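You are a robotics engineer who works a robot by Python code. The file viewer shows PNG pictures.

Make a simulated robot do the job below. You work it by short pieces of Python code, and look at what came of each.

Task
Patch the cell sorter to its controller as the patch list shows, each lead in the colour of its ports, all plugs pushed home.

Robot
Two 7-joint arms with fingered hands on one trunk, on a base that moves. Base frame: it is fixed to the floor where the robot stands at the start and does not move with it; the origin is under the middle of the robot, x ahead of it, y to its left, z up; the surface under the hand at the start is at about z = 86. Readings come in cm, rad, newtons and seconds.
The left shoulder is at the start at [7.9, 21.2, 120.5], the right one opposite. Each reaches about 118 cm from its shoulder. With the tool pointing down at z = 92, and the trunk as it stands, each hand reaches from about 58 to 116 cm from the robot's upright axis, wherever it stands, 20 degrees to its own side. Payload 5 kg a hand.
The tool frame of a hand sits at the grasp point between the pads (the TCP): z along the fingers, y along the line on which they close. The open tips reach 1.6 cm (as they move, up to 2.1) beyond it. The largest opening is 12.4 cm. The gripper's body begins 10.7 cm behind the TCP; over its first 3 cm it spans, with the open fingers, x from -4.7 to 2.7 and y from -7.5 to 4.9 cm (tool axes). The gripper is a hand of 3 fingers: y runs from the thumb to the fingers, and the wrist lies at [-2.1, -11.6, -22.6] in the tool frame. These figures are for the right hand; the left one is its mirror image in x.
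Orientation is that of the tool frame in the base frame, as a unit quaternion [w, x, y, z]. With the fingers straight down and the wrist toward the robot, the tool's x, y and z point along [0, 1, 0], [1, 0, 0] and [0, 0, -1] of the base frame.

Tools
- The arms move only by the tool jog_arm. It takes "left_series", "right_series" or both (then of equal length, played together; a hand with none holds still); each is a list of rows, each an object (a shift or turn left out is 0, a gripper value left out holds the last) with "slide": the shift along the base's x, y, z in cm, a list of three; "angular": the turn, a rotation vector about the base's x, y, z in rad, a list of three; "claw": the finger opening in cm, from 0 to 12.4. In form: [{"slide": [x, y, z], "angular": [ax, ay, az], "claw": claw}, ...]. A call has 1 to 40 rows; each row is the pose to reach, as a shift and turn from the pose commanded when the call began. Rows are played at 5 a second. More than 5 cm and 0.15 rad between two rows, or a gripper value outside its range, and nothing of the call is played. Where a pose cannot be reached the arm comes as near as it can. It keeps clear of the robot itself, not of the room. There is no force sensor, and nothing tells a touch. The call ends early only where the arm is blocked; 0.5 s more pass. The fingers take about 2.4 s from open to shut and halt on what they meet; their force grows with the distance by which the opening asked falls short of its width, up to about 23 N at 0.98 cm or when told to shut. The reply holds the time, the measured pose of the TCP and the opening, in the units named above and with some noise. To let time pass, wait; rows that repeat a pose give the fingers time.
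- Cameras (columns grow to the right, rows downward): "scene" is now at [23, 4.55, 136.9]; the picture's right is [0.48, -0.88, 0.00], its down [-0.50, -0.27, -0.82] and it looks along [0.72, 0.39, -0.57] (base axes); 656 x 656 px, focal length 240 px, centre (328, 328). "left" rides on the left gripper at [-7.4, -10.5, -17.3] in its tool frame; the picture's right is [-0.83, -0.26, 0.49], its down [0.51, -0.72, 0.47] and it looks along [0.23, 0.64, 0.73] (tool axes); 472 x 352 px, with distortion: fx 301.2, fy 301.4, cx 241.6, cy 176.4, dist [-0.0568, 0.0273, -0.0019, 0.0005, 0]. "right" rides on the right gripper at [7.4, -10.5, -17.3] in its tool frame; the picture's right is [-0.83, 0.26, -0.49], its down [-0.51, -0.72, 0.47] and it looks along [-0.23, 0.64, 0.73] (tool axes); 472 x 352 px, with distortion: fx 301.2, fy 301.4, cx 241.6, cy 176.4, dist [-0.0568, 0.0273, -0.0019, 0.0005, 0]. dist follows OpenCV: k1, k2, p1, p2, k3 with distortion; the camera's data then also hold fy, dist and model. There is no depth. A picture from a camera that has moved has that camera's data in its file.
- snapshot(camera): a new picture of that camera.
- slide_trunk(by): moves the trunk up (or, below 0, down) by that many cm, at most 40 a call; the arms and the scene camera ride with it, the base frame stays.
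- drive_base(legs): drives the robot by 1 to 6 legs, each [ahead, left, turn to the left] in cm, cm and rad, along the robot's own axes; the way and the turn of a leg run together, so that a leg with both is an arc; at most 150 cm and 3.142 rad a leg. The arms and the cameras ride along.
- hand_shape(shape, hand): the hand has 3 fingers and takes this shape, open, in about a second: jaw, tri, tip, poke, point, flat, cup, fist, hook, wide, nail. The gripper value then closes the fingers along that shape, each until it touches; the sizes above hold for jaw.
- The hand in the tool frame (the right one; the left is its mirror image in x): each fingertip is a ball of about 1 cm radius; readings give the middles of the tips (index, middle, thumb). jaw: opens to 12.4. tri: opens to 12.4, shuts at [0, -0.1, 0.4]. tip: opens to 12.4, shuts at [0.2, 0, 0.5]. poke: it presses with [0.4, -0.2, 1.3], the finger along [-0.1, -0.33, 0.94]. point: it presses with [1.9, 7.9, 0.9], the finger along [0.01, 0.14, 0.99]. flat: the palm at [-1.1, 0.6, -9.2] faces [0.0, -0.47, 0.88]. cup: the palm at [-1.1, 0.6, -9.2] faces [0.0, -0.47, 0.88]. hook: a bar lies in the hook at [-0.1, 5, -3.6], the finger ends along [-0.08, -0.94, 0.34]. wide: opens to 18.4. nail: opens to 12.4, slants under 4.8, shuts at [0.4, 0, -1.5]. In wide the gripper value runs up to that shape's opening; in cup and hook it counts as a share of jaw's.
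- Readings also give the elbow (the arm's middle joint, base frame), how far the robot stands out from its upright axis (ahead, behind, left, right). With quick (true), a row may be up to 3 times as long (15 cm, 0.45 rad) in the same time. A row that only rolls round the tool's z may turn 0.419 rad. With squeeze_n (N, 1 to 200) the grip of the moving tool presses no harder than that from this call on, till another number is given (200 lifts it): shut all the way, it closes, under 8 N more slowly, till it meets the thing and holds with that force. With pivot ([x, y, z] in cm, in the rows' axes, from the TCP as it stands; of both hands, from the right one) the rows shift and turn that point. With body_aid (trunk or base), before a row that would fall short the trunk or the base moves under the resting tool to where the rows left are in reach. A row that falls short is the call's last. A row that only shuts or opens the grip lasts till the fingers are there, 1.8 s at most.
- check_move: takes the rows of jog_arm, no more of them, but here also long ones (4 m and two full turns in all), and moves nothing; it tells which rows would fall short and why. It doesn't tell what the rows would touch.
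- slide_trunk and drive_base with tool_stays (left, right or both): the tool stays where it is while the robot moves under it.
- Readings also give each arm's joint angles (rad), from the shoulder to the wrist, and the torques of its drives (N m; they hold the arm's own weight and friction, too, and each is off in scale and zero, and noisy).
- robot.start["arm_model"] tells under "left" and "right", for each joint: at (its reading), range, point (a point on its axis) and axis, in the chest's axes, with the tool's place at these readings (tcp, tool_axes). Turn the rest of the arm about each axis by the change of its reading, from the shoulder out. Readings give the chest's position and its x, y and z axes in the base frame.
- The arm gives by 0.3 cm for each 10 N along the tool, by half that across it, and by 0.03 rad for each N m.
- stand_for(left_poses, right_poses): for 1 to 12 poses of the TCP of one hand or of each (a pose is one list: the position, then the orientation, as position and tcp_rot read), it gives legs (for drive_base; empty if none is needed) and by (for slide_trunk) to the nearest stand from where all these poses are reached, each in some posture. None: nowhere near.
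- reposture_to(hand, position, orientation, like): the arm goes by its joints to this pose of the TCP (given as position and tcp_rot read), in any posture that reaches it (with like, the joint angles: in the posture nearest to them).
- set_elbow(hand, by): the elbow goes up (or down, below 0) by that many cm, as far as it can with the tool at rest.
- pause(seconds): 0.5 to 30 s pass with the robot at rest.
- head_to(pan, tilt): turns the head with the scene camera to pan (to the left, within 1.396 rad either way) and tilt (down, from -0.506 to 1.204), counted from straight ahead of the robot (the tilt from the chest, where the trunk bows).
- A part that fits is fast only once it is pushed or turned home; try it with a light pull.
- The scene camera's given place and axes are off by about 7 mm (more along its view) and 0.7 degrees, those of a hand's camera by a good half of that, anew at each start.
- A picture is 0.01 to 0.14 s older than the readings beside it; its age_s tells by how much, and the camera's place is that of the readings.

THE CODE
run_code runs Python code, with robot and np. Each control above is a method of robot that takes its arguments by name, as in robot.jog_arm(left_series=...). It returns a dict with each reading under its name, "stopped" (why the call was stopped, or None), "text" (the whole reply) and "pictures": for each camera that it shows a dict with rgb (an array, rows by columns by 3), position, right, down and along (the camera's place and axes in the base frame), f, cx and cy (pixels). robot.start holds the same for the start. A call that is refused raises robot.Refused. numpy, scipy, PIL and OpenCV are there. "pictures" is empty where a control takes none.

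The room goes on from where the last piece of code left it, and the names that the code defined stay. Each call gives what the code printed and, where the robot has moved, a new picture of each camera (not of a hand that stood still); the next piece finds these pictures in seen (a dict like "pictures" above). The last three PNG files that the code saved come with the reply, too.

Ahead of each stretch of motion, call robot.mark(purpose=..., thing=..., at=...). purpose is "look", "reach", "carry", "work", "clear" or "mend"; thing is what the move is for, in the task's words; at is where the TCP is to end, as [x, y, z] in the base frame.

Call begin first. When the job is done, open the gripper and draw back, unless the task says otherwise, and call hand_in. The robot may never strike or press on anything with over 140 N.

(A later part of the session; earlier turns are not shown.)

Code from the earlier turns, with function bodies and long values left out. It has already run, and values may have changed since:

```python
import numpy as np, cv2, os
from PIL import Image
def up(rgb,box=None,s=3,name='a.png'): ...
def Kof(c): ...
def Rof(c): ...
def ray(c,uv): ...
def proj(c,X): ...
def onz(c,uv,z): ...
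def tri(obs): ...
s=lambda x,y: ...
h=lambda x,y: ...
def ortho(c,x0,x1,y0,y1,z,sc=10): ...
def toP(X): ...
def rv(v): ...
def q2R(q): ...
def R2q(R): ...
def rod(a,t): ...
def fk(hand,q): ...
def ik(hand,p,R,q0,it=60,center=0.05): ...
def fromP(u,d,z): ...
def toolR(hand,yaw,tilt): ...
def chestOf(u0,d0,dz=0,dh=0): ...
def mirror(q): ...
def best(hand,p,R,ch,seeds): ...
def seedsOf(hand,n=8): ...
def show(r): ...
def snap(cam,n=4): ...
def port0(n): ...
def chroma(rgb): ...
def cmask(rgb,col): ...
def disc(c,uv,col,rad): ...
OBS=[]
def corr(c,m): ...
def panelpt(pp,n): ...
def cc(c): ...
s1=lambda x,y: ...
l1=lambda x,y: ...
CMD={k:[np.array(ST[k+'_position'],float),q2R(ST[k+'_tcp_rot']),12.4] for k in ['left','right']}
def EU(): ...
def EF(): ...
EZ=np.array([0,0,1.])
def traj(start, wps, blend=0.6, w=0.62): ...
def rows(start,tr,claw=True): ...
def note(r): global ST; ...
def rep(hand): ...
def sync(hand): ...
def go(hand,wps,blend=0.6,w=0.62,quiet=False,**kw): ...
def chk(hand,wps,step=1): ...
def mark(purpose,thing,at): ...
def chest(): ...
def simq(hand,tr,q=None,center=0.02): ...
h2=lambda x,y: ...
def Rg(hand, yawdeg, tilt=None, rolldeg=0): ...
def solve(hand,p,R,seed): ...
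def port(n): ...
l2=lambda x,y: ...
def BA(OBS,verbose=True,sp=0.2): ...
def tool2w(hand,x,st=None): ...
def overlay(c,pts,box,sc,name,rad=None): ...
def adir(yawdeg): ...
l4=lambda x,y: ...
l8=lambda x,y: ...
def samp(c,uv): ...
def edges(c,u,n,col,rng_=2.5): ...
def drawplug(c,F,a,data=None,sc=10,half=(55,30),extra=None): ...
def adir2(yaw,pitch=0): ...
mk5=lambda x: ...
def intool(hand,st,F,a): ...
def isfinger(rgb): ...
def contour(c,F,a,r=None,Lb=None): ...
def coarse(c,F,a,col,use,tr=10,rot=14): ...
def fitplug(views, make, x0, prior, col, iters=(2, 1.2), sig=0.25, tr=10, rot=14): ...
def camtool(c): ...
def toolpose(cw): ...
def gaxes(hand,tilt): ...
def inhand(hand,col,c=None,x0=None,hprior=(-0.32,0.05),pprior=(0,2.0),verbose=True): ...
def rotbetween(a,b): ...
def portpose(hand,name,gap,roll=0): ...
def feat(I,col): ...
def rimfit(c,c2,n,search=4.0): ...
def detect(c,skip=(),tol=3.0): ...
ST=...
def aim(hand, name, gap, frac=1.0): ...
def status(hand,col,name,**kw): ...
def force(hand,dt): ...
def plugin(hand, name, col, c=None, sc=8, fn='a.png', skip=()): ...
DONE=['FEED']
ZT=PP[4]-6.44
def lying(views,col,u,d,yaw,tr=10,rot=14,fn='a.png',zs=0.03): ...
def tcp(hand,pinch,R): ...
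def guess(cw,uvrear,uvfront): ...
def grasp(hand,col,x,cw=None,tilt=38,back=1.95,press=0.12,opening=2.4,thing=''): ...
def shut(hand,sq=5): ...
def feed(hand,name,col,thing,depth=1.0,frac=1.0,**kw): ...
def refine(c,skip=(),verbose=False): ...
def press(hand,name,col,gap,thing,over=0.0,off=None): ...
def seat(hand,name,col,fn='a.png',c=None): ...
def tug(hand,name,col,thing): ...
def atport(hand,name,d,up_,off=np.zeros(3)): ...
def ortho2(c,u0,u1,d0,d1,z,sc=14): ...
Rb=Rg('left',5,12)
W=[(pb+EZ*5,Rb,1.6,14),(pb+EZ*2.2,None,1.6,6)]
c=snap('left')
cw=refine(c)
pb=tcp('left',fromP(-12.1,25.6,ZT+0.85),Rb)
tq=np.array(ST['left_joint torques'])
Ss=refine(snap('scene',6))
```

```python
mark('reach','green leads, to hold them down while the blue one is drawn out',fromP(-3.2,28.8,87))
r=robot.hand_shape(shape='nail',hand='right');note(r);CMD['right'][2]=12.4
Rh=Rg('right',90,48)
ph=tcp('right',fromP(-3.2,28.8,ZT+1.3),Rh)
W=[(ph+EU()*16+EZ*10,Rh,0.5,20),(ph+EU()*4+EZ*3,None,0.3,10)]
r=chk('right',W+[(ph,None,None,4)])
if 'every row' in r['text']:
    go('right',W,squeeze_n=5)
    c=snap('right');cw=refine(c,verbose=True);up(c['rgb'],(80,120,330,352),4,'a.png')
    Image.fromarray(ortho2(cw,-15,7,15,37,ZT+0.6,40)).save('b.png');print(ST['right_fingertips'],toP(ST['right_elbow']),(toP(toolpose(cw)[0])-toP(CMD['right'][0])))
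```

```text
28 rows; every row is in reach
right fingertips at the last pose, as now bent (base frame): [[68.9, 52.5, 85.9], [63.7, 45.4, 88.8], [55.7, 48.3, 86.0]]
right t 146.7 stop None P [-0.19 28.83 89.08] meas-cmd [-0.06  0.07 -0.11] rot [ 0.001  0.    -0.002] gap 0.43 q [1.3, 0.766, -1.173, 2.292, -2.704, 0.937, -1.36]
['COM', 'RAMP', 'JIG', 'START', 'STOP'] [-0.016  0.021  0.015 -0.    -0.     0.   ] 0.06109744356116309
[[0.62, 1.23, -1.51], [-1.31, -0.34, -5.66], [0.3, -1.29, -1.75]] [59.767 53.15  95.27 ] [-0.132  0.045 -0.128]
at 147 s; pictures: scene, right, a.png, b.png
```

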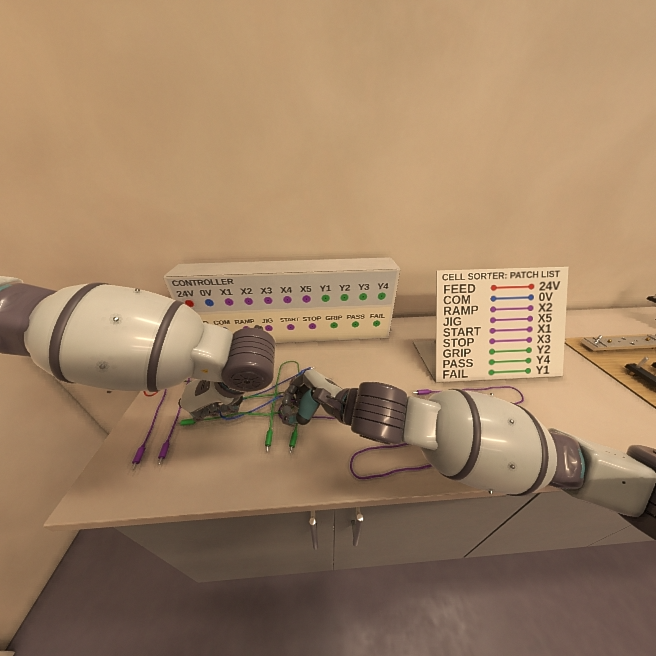

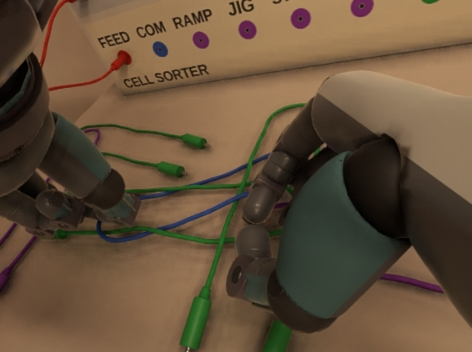

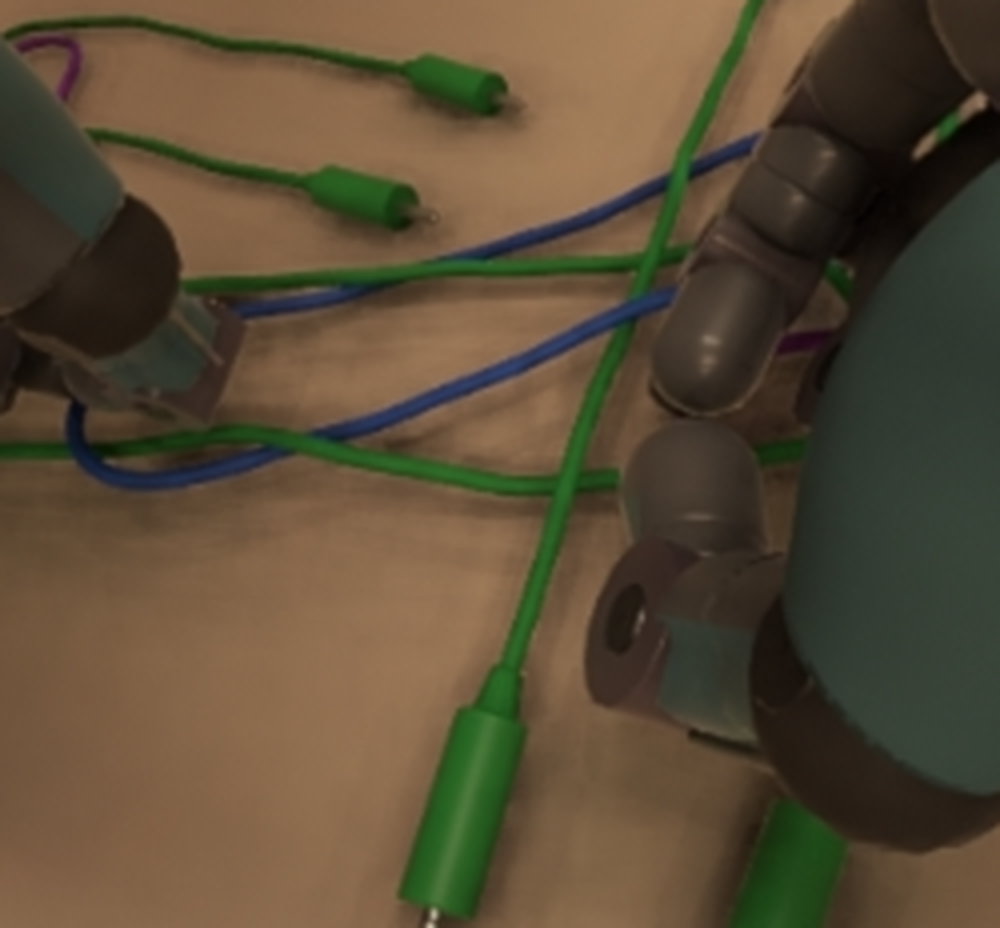

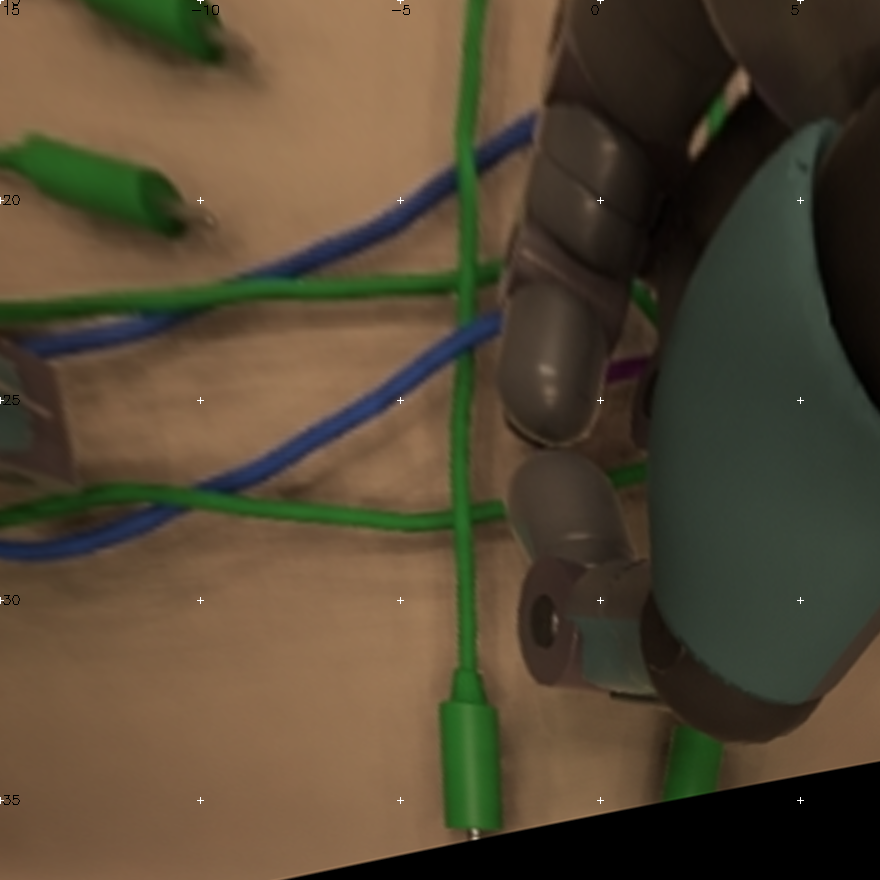

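```python
OBS.append((c,detect(c,skip=DONE)))
ph=tcp('right',fromP(-3.42+0.08,28.95,ZT+1.3+0.08),Rh);tq=np.array(ST['right_joint torques'])
mark('work','green leads, hold them down',ph)
go('right',[(ph+EZ*1.6,None,0.3,6),(ph,None,0.3,2.5)],blend=0.3)
print(force('right',np.array(ST['right_joint torques'])-tq),ST['right_fingertips'],toP(ST['right_elbow']))
c=snap('right');up(c['rgb'],(80,120,330,352),4,'a.png');up(snap('left')['rgb'],None,2,'b.png')
```

```text
right t 148.9 stop None P [-4.24 28.96 86.7 ] meas-cmd [0.03 0.05 0.43] rot [-0.     0.007  0.004] gap 0.43 q [1.269, 0.668, -1.197, 2.236, -2.777, 0.963, -1.351]
[ -5.6   2.6 -11.6] [[0.62, 1.23, -1.51], [-1.31, -0.34, -5.66], [0.56, -1.19, -1.77]] [56.192 52.018 92.74 ]
at 150 s; pictures: scene, right, a.png, b.png
```

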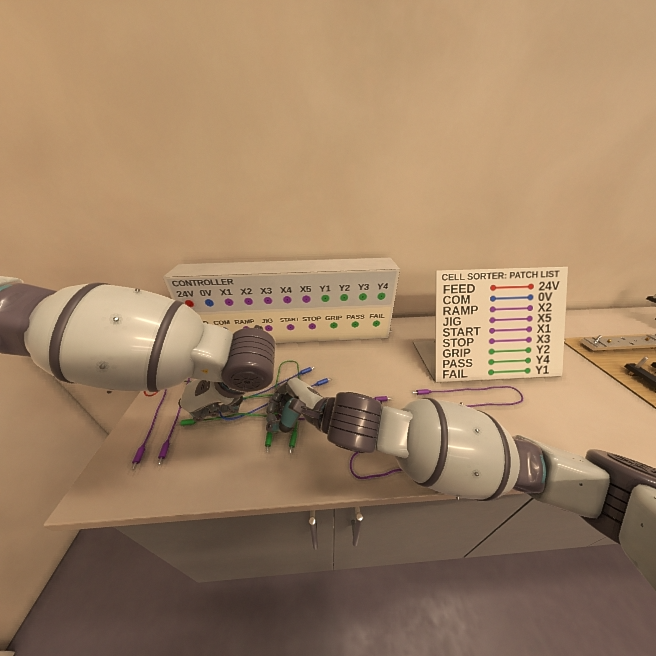

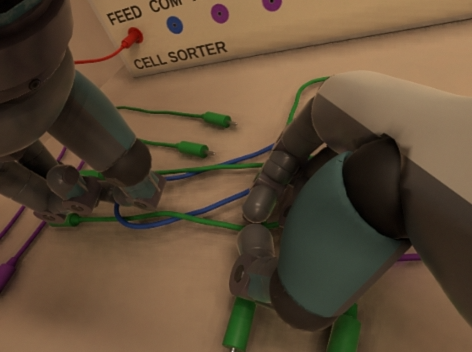

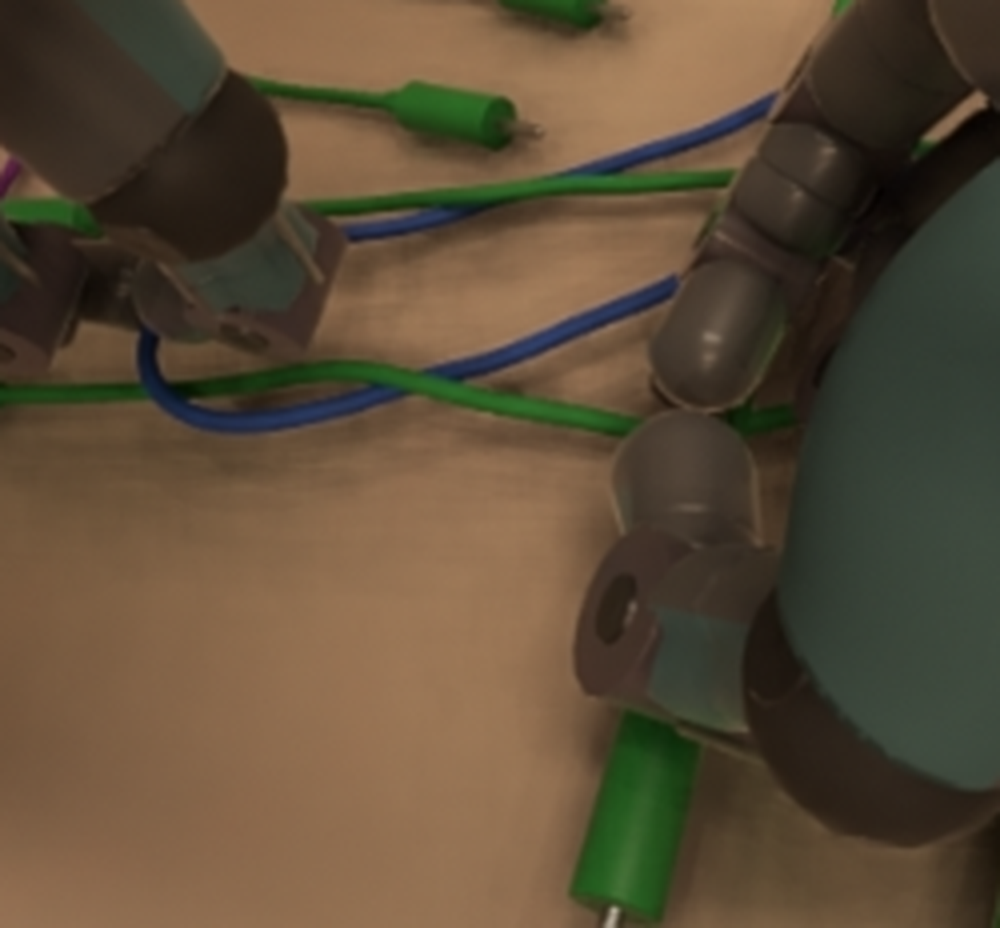

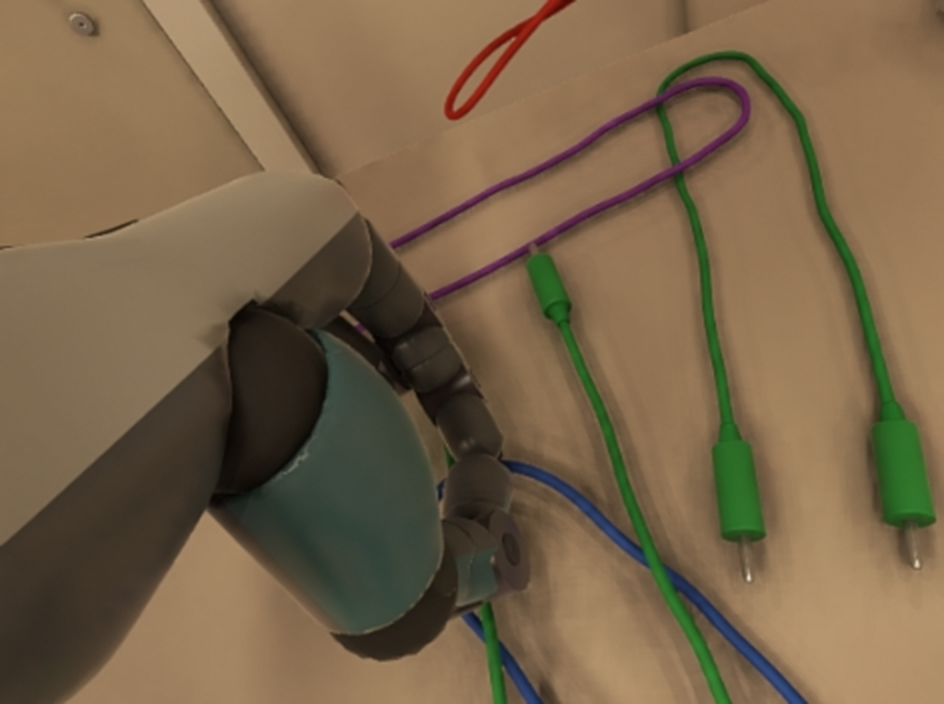

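```python
piv=fromP(-2.5,32,ZT+1.2);dR=rv(adir(90)*np.radians(5))
print((dR@(CMD['right'][0]-piv)+piv-CMD['right'][0]))
go('right',[(dR@(CMD['right'][0]-piv)+piv+EZ*0.15,dR@CMD['right'][1],0.3,2)],blend=0.2,w=0.2)
print(force('right',np.array(ST['right_joint torques'])-tq),ST['right_fingertips'])
mark('work','blue lead, draw it out of the other leads',pb+EZ*6-EU()*31-EF()*18)
go('left',[(pb+EZ*3.2-EU()*13-EF()*7.5,Rg('left',5,8),0,7)],blend=0.4,squeeze_n=10)
Ss=refine(snap('scene',4));Image.fromarray(ortho2(Ss,-45,45,-2,50,ZT+0.3,14)).save('a.png')
up(snap('right')['rgb'],(0,60,340,352),3.5,'b.png')
```

```text
[-0.107 -0.033 -0.265]
right t 153.0 stop None P [-4.05 28.88 86.27] meas-cmd [ 0.23 -0.14  0.11] rot [-0.001 -0.014 -0.   ] gap 0.33 q [1.293, 0.665, -1.197, 2.225, -2.691, 0.99, -1.351]
[-4.7 -0.8 -8.5] [[0.59, 1.23, -1.4], [-1.31, -0.34, -5.66], [0.19, -1.45, -1.57]]
left t 155.8 stop None P [-25.18  33.15  88.6 ] meas-cmd [-0.04  0.02 -0.04] rot [-0.004 -0.004  0.003] gap 0.01 q [2.377, 1.0, -2.182, 2.327, -1.925, 1.82, -0.106]
at 158 s; pictures: scene, right, left, a.png, b.png
```

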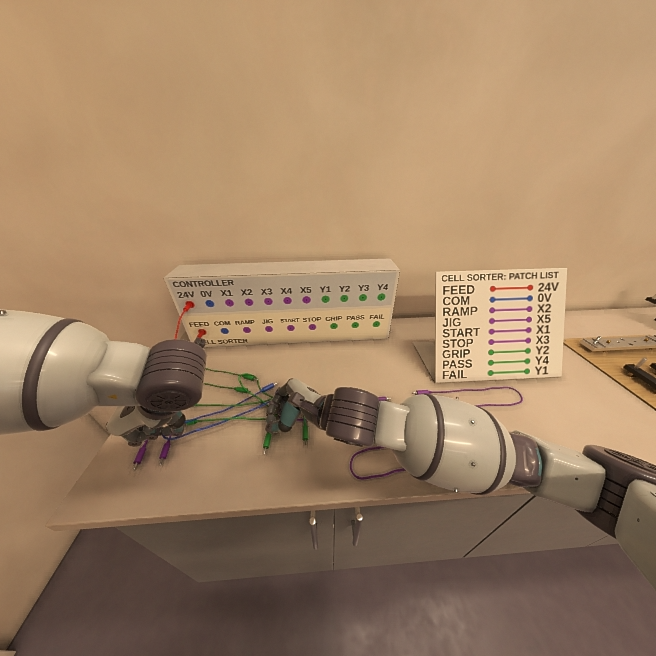

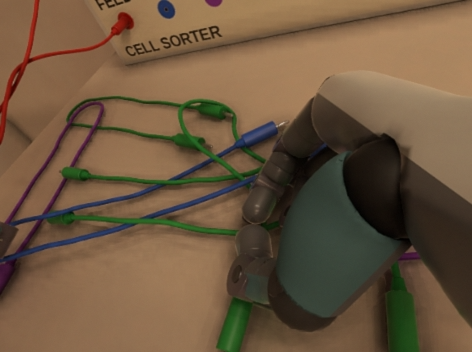

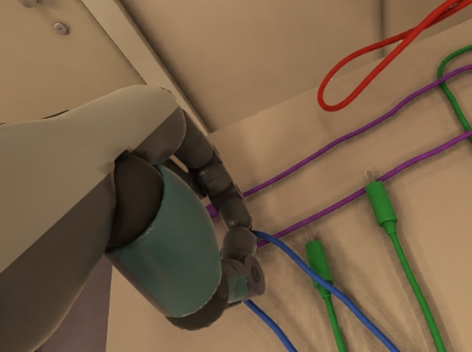

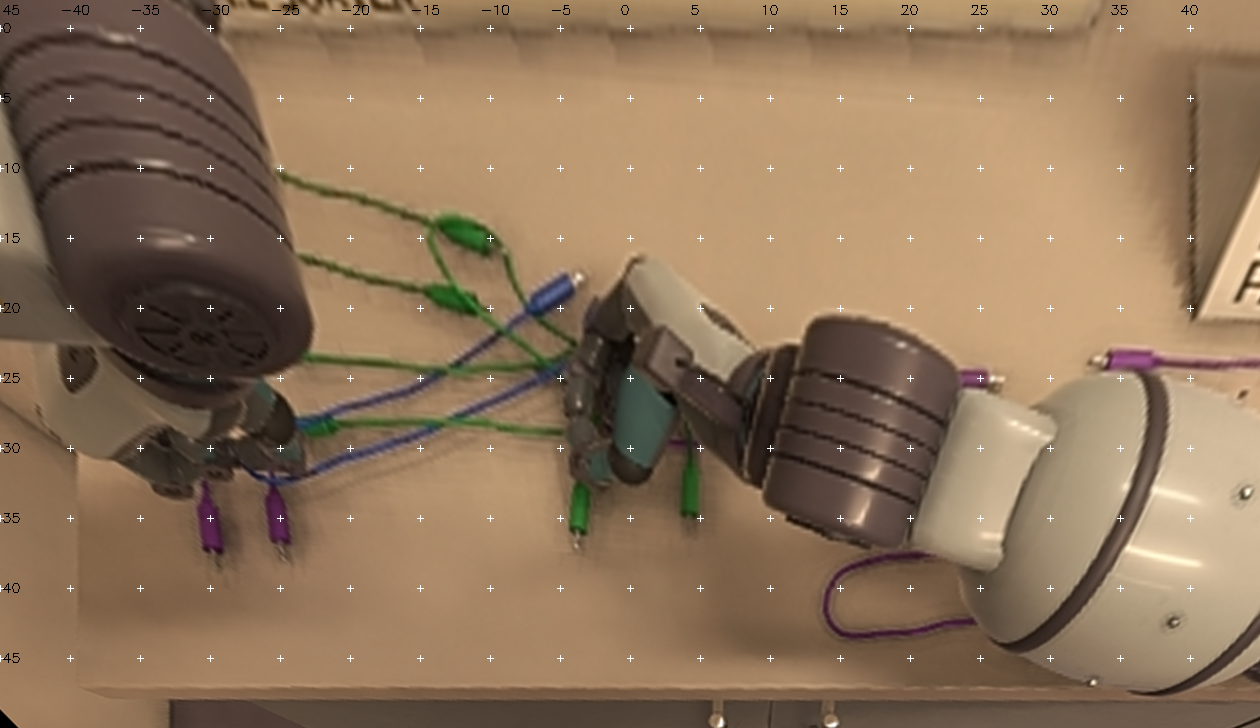

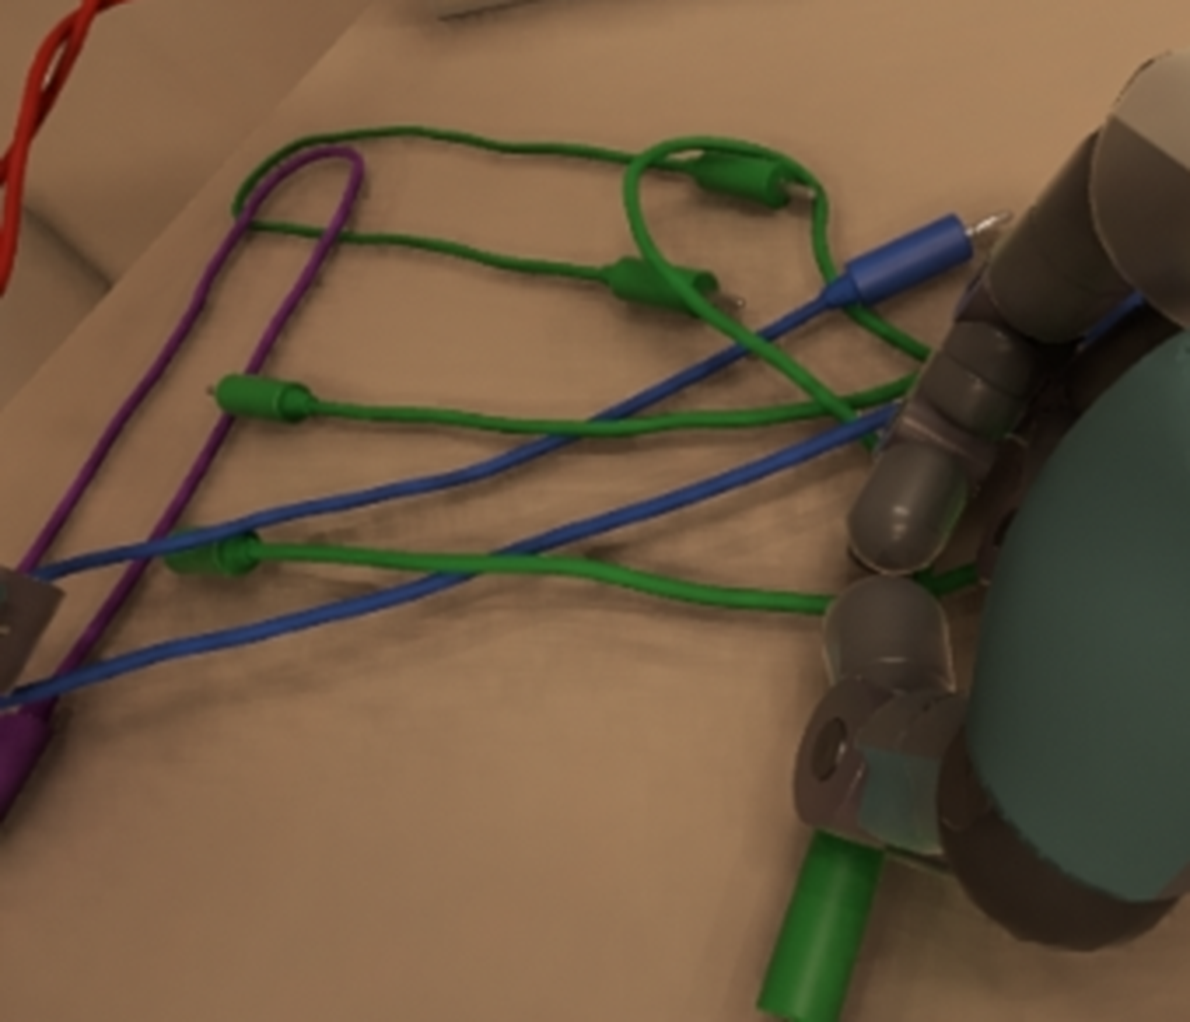

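```python
go('left',[(pb+EZ*4-EU()*23.5-EF()*13.5,Rg('left',8,3),0,7)],blend=0.4)
Ss=refine(snap('scene',4));Image.fromarray(ortho2(Ss,-45,45,-2,50,ZT+0.3,14)).save('a.png')
up(snap('right')['rgb'],(0,60,340,352),3.5,'b.png')
```

```text
left t 160.3 stop None P [-35.51  39.18  89.46] meas-cmd [0.13 0.05 0.02] rot [ 0.004  0.002 -0.005] gap 0.01 q [2.459, 1.318, -2.238, 2.384, -2.004, 1.89, -0.356]
at 160 s; pictures: scene, left, a.png, b.png
```

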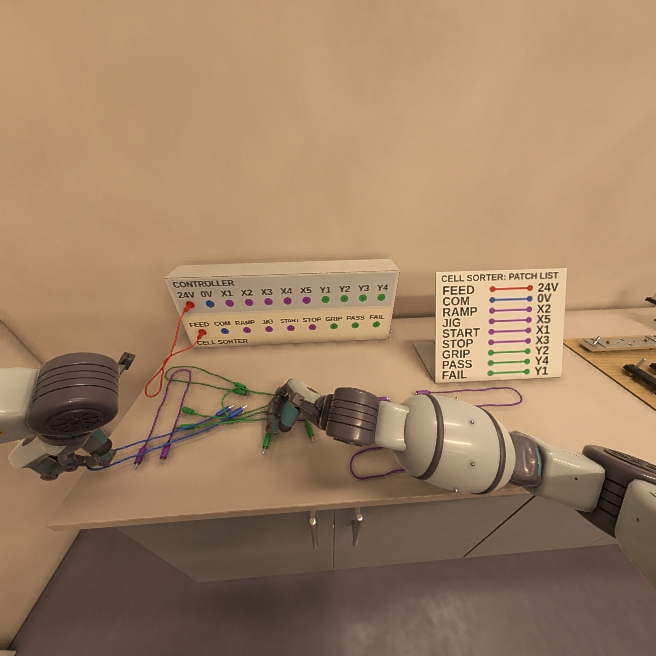

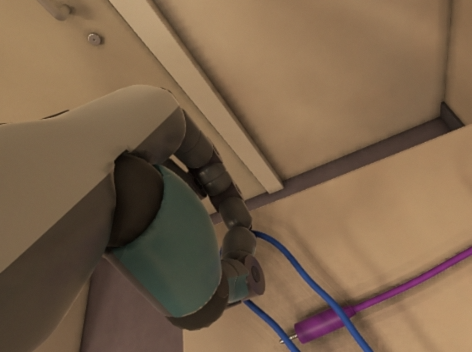

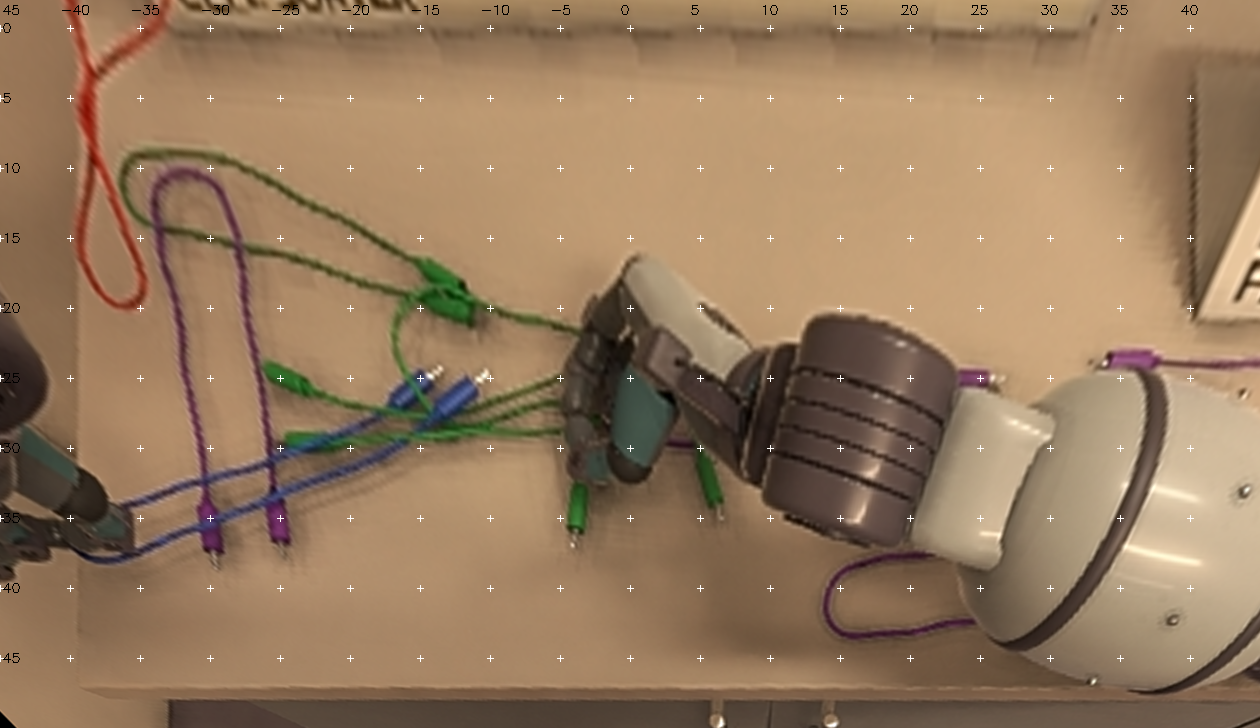

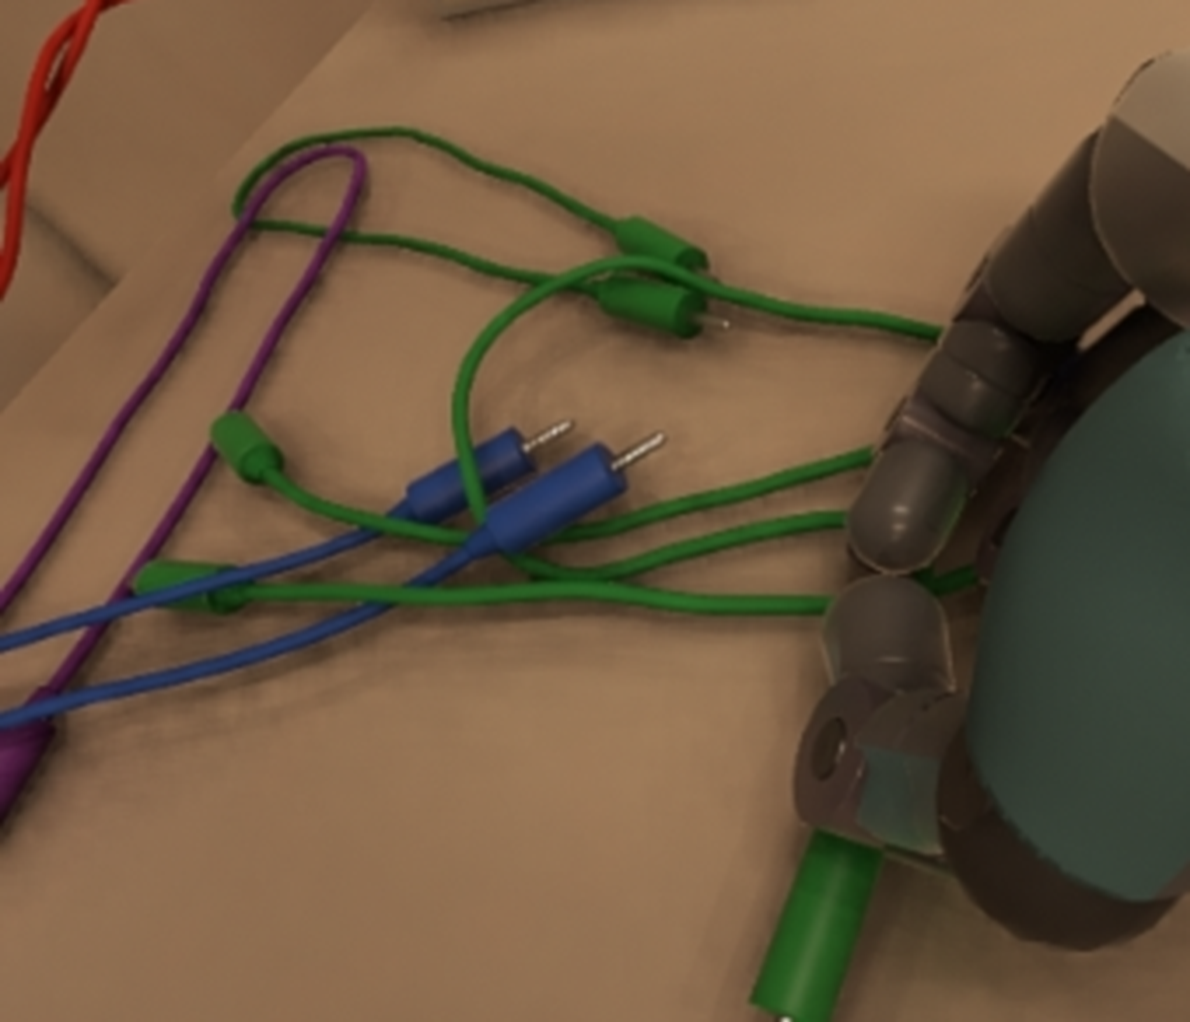

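```python
W=[(pb+EZ*6-EU()*33-EF()*19.5,Rg('left',8,0),0,7)]
r=chk('left',W)
if 'every row' in r['text']:
    go('left',W,blend=0.4)
    Ss=refine(snap('scene',4));Image.fromarray(ortho2(Ss,-45,45,-2,50,ZT+0.3,14)).save('a.png')
    up(snap('right')['rgb'],(0,60,340,352),3.5,'b.png')
```

```text
12 rows; every row is in reach
left fingertips at the last pose, as now bent (base frame): [[35.2, 85.6, 92.8], [33.9, 83.7, 98.1], [35.6, 83.8, 93.0]]
left t 163.2 stop None P [-45.35  45.1   91.43] meas-cmd [-0.21 -0.02 -0.01] rot [0.003 0.003 0.003] gap 0.01 q [2.431, 1.662, -2.103, 2.409, -2.143, 1.979, -0.726]
at 164 s; pictures: scene, left, a.png, b.png
```

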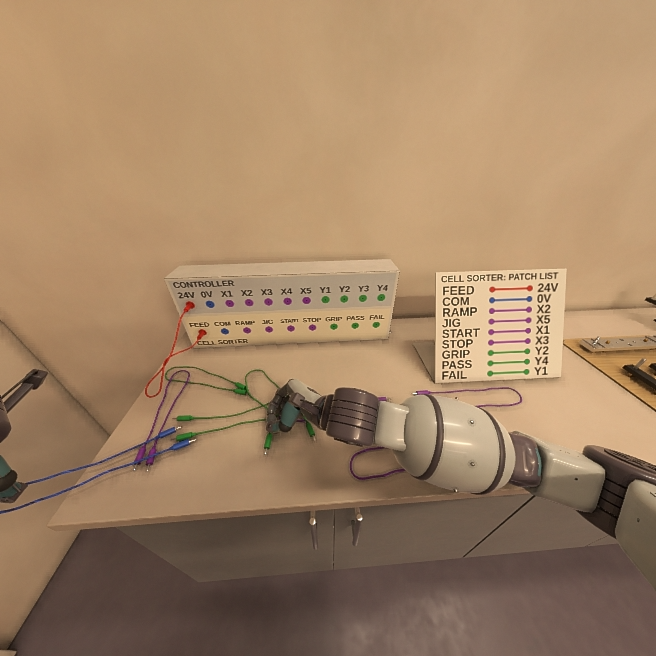

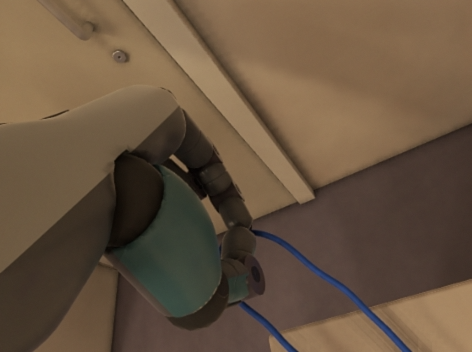

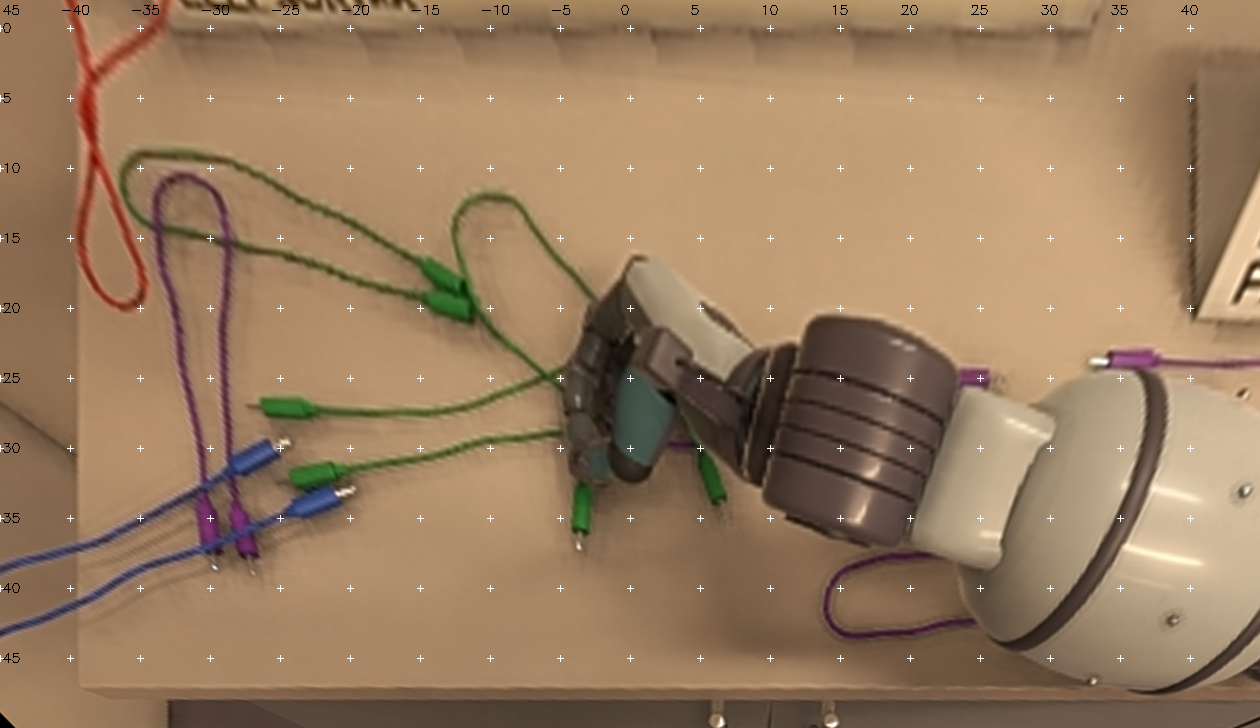

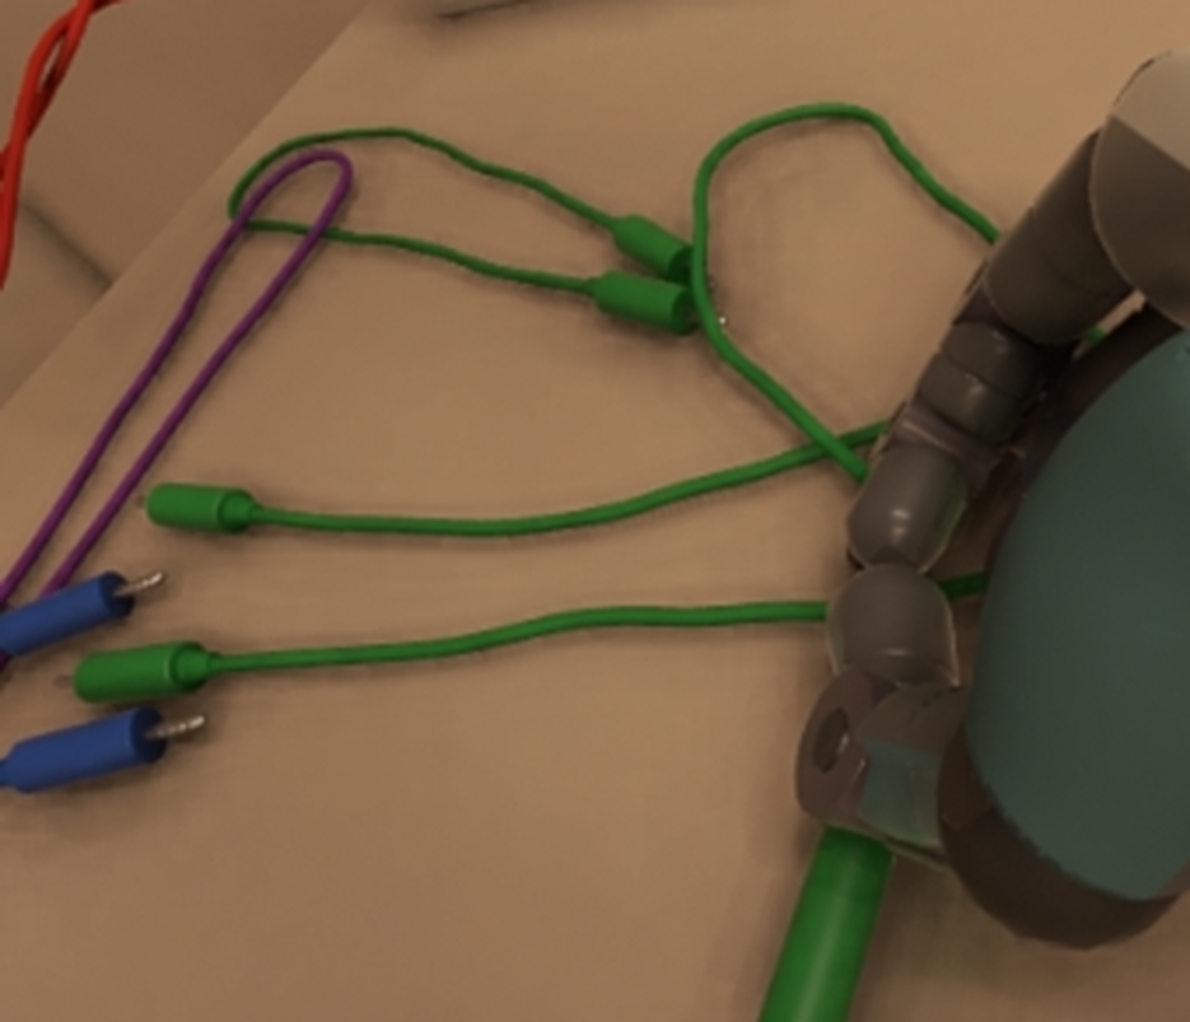

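```python
def go2(wl,wr,blend=0.6,w=0.62,**kw):
    tl,tr=traj(CMD['left'],wl,blend,w),traj(CMD['right'],wr,blend,w);n=max(len(tl),len(tr));tl+=[tl[-1]]*(n-len(tl));tr+=[tr[-1]]*(n-len(tr))
    for a,b in ([(0,n)] if n<=40 else [(0,n//2),(n//2,n)]):
        r=robot.jog_arm(left_series=rows(CMD['left'],tl[a:b]),right_series=rows(CMD['right'],tr[a:b]),**kw);note(r)
        CMD['left']=[x.copy() if hasattr(x,'copy') else x for x in tl[b-1]];CMD['right']=[x.copy() if hasattr(x,'copy') else x for x in tr[b-1]]
        rep('left');rep('right')
        if r['stopped']: print(r['text'][:600]);sync('left');sync('right');return False
    return True
def pin_(hand,u,d,z,R): return tcp(hand,fromP(u,d,z),R)
Ra=Rg('left',-5,20);Rb_=Rg('left',-10,30)
WL1=[(pin_('left',-41,42,102,Rg('left',5,8)),Rg('left',5,8),0,12),(pin_('left',-33,37,111,Ra),Ra,0,12),(pin_('left',-24,32,117,Rb_),Rb_,0,12),(pin_('left',-18,28,119.5,Rb_),None,0,12)]
WL2=[(pin_('left',23,14.5,118.5,Rb_),None,0,13)]
WL3=[(pin_('left',22,14.3,113.5,Rb_),None,0,8),(pin_('left',13,13.3,109,Rb_),None,0,10),(pin_('left',3,12.3,100,Rb_),None,0,10),(pin_('left',-3,11.5,90.5,Rb_),None,0,10),(pin_('left',-4,11.5,87.6,Rb_),None,0,5)]
p0=CMD['right'][0]
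WR=[(p0+EZ*4+EU()*1,None,0.5,8),(fromP(20,31,101),Rg('right',70,40),2.4,20),(fromP(50,32,108),Rg('right',30,38),2.4,20)]
chk('left',WL1+WL2+WL3);chk('right',WR)
o=simq('left',traj(CMD['left'],WL1+WL2+WL3))
for k in o[::8]+[o[-1]]: print(k[0].round(2),round(k[1],1),toP(k[3][3]).round(0),toP(k[3][5]).round(0))
```

```text
62 rows; left hand would fall short: row 5, 6, 7, 8, 14, 15, 16, 17, 18, 19, 20, 21, 22, 23, 24, 25, 26, 27, 28, 29, 30, 31 (row 5: joint 4 at its end (1 is at the shoulder); short by 4.8 cm and 0.105 rad; another posture of the arm reaches the last pose; with body_aid the robot looks for a place from which the rows are in reach)
left fingertips at the last pose, as now bent (base frame): [[79.4, 56.0, 87.6], [75.2, 54.4, 91.2], [79.2, 54.2, 87.6]]
20 rows; right hand would fall short: row 9, 10, 11, 12, 13, 14, 15, 16, 17, 18, 19, 20 (row 9: joint 4 at its end (1 is at the shoulder); short by 1.0 cm and 0.017 rad; the last pose is in reach with the trunk moved by -10.0 cm; with body_aid the robot looks for a place from which the rows are in reach)
right fingertips at the last pose, as now bent (base frame): [[75.8, -3.5, 109.5], [71.8, -5.7, 112.0], [74.1, -2.3, 109.5]]
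[ 2.18  1.65 -1.86  2.41 -2.13  1.96 -0.71] 0.0 [-61.  79. 120.] [-33.  46. 114.]
[ 1.94  1.51 -1.24  2.51 -2.02  2.01 -0.65] 3.9 [-61.  72. 121.] [-25.  47. 127.]
[ 2.55  1.17 -1.68  2.49 -1.93  2.01 -0.42] 0.5 [-56.  59. 131.] [-14.  46. 134.]
[ 2.68  0.64 -1.85  2.23 -1.74  1.91 -0.13] 0.0 [-39.  45. 143.] [  4.  38. 136.]
[ 2.67  0.19 -1.89  1.82 -1.64  1.82 -0.08] 0.0 [-19.  39. 147.] [ 24.  32. 136.]
[ 2.58  0.06 -1.94  1.68 -1.69  1.77 -0.06] 0.0 [-13.  37. 143.] [ 29.  29. 129.]
[ 2.47  0.3  -2.03  1.88 -1.89  1.71 -0.03] 0.0 [-24.  35. 137.] [ 16.  27. 120.]
[ 2.27  0.47 -2.09  1.93 -2.17  1.66 -0.03] 0.0 [-32.  36. 128.] [  7.  26. 108.]
[ 2.2   0.5  -2.08  1.91 -2.24  1.65 -0.03] 0.0 [-33.  36. 124.] [  5.  26. 105.]
at 164 s; pictures: scene
```

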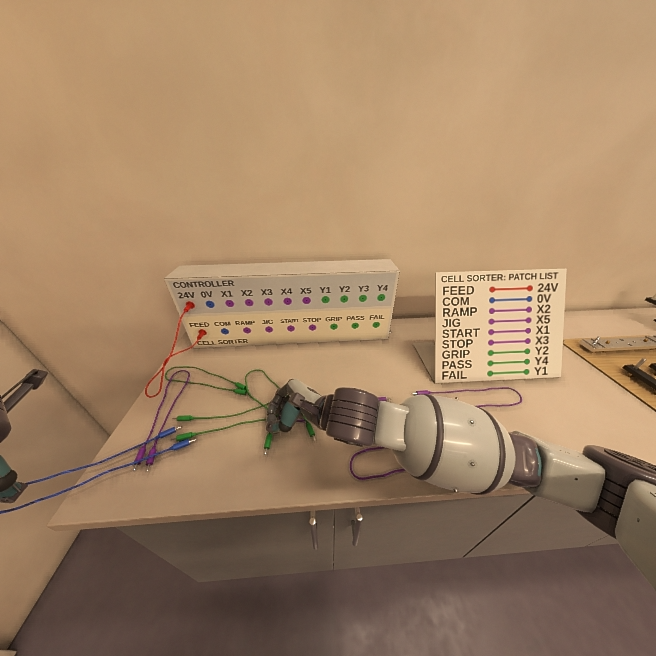

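```python
WR=[(p0+EZ*4+EU()*1,None,0.5,8),(fromP(18,24,102),Rg('right',75,40),2.4,20),(fromP(46,21,110),Rg('right',55,35),2.4,20)]
r=chk('right',WR)
if 'every row' in r['text']:
    mark('clear','green leads',WR[-1][0])
    go('right',WR,blend=0.5);print(toP(ST['right_elbow']))
    WL1=[(pin_('left',-43,39,100,Rg('left',5,5)),Rg('left',5,5),0,12),(pin_('left',-37,31,110,Rg('left',-8,12)),Rg('left',-8,12),0,12),(pin_('left',-28,25,117,Rg('left',-20,25)),Rg('left',-20,25),0,12),(pin_('left',-18,21,119.5,Rg('left',-25,30)),Rg('left',-25,30),0,12)]
    Rb_=Rg('left',-25,30)
    WL2=[(pin_('left',23,14.5,118.5,Rb_),None,0,13)]
    WL3=[(pin_('left',22,14.3,113.5,Rb_),None,0,8),(pin_('left',13,13.3,109,Rb_),None,0,10),(pin_('left',3,12.3,100,Rb_),None,0,10),(pin_('left',-3,11.5,90.5,Rg('left',-10,30)),Rg('left',-10,30),0,10),(pin_('left',-4,11.5,87.6,Rg('left',-10,30)),None,0,5)]
    chk('left',WL1+WL2+WL3)
    Ss=refine(snap('scene',4));Image.fromarray(ortho2(Ss,-45,45,-2,50,ZT+0.3,14)).save('a.png')
```

```text
20 rows; every row is in reach
right fingertips at the last pose, as now bent (base frame): [[85.6, 3.9, 111.5], [82.9, 0.3, 114.3], [83.5, 4.2, 111.5]]
right t 168.2 stop None P [ 46.11  20.99 110.  ] meas-cmd [ 0.11 -0.01  0.  ] rot [ 0.004 -0.003  0.005] gap 2.2 q [1.499, 1.525, -0.817, 2.225, -2.04, 1.04, -1.524]
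[ 76.62   74.769 120.5  ]
64 rows; every row is in reach
left fingertips at the last pose, as now bent (base frame): [[79.4, 56.0, 87.6], [75.2, 54.4, 91.2], [79.2, 54.2, 87.6]]
at 168 s; pictures: scene, right, a.png
```

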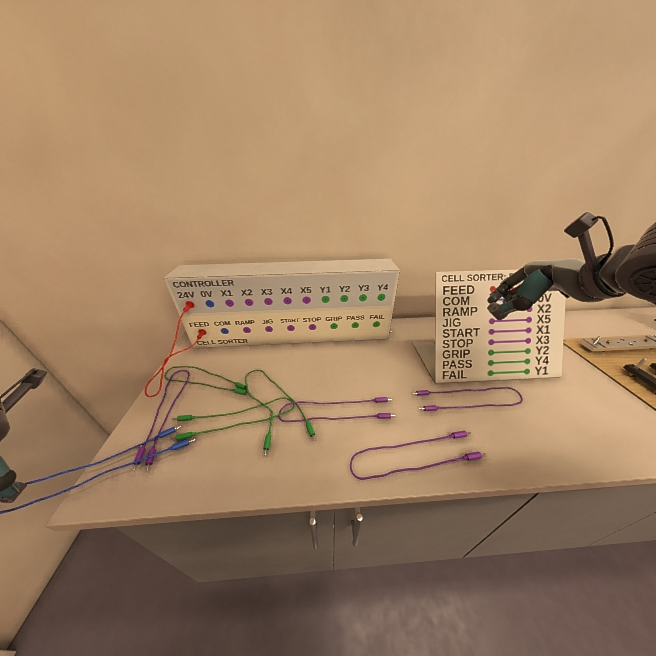

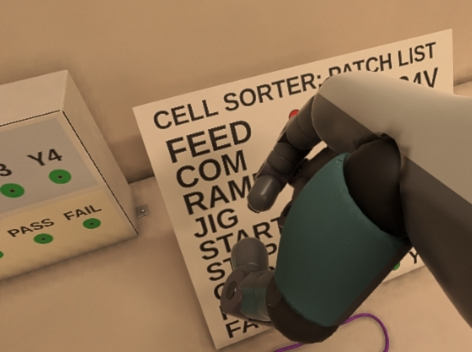

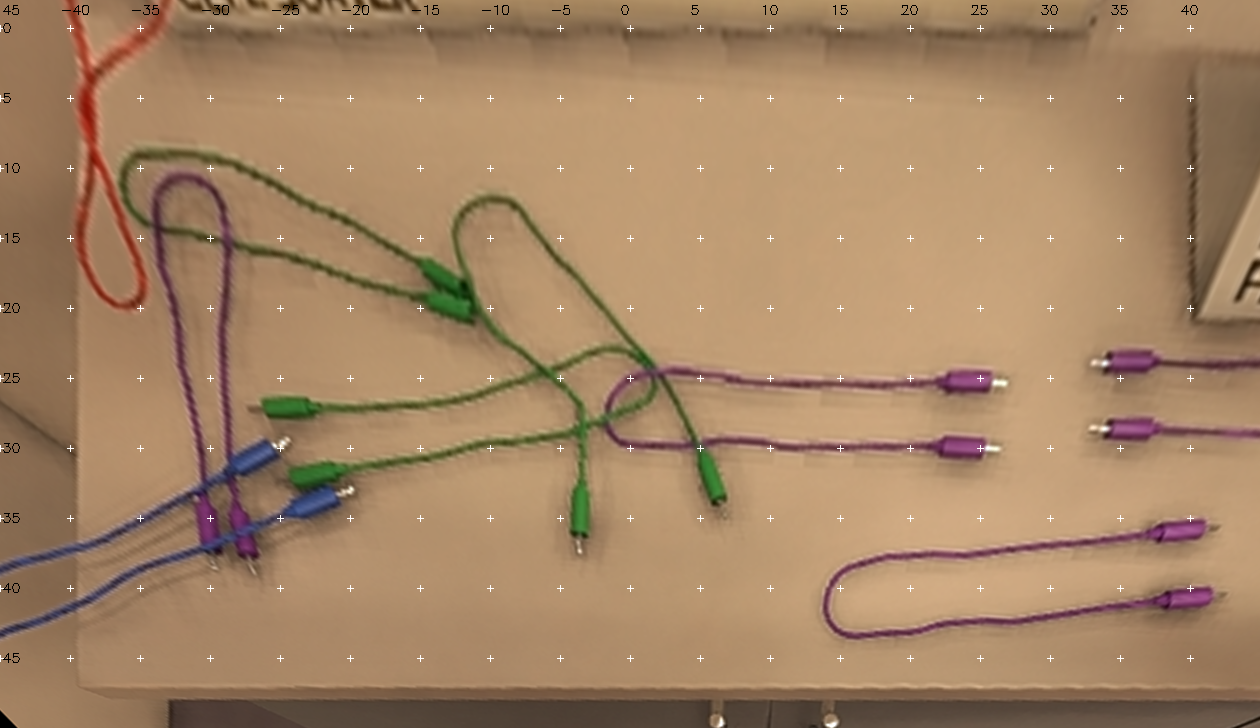

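```python
def wp(hand,u,d,z,yaw,tilt,claw=None,v=12,roll=0):
    R=Rg(hand,yaw,tilt,roll);return (pin_(hand,u,d,z,R),R,claw,v)
WL1=[wp('left',-42,39,100,5,3,0),wp('left',-34,33,110,-8,8,0),wp('left',-22,30,117,-20,15,0),wp('left',-12,25,119.5,-25,25,0)]
r=chk('left',WL1+WL2+WL3)
if 'every row' in r['text']:
    mark('carry','blue lead, to the clear space before the panel',WL3[-1][0])
    go('left',WL1+WL2,blend=0.9)
    print(toP(ST['left_elbow']))
    c=snap('scene',1);up(c['rgb'],(200,130,500,480),3,'a.png')
```

```text
62 rows; every row is in reach
left fingertips at the last pose, as now bent (base frame): [[79.4, 56.0, 87.6], [75.2, 54.4, 91.2], [79.2, 54.2, 87.6]]
left t 180.5 stop None P [  2.08  20.45 117.65] meas-cmd [-21.09   6.4    0.7 ] rot [ 0.004 -0.    -0.001] gap 0.01 q [-0.74, 2.56, 1.607, 2.128, -1.906, 2.014, -0.461]
[-36.279  39.36  134.16 ]
at 181 s; pictures: scene, left, a.png
```

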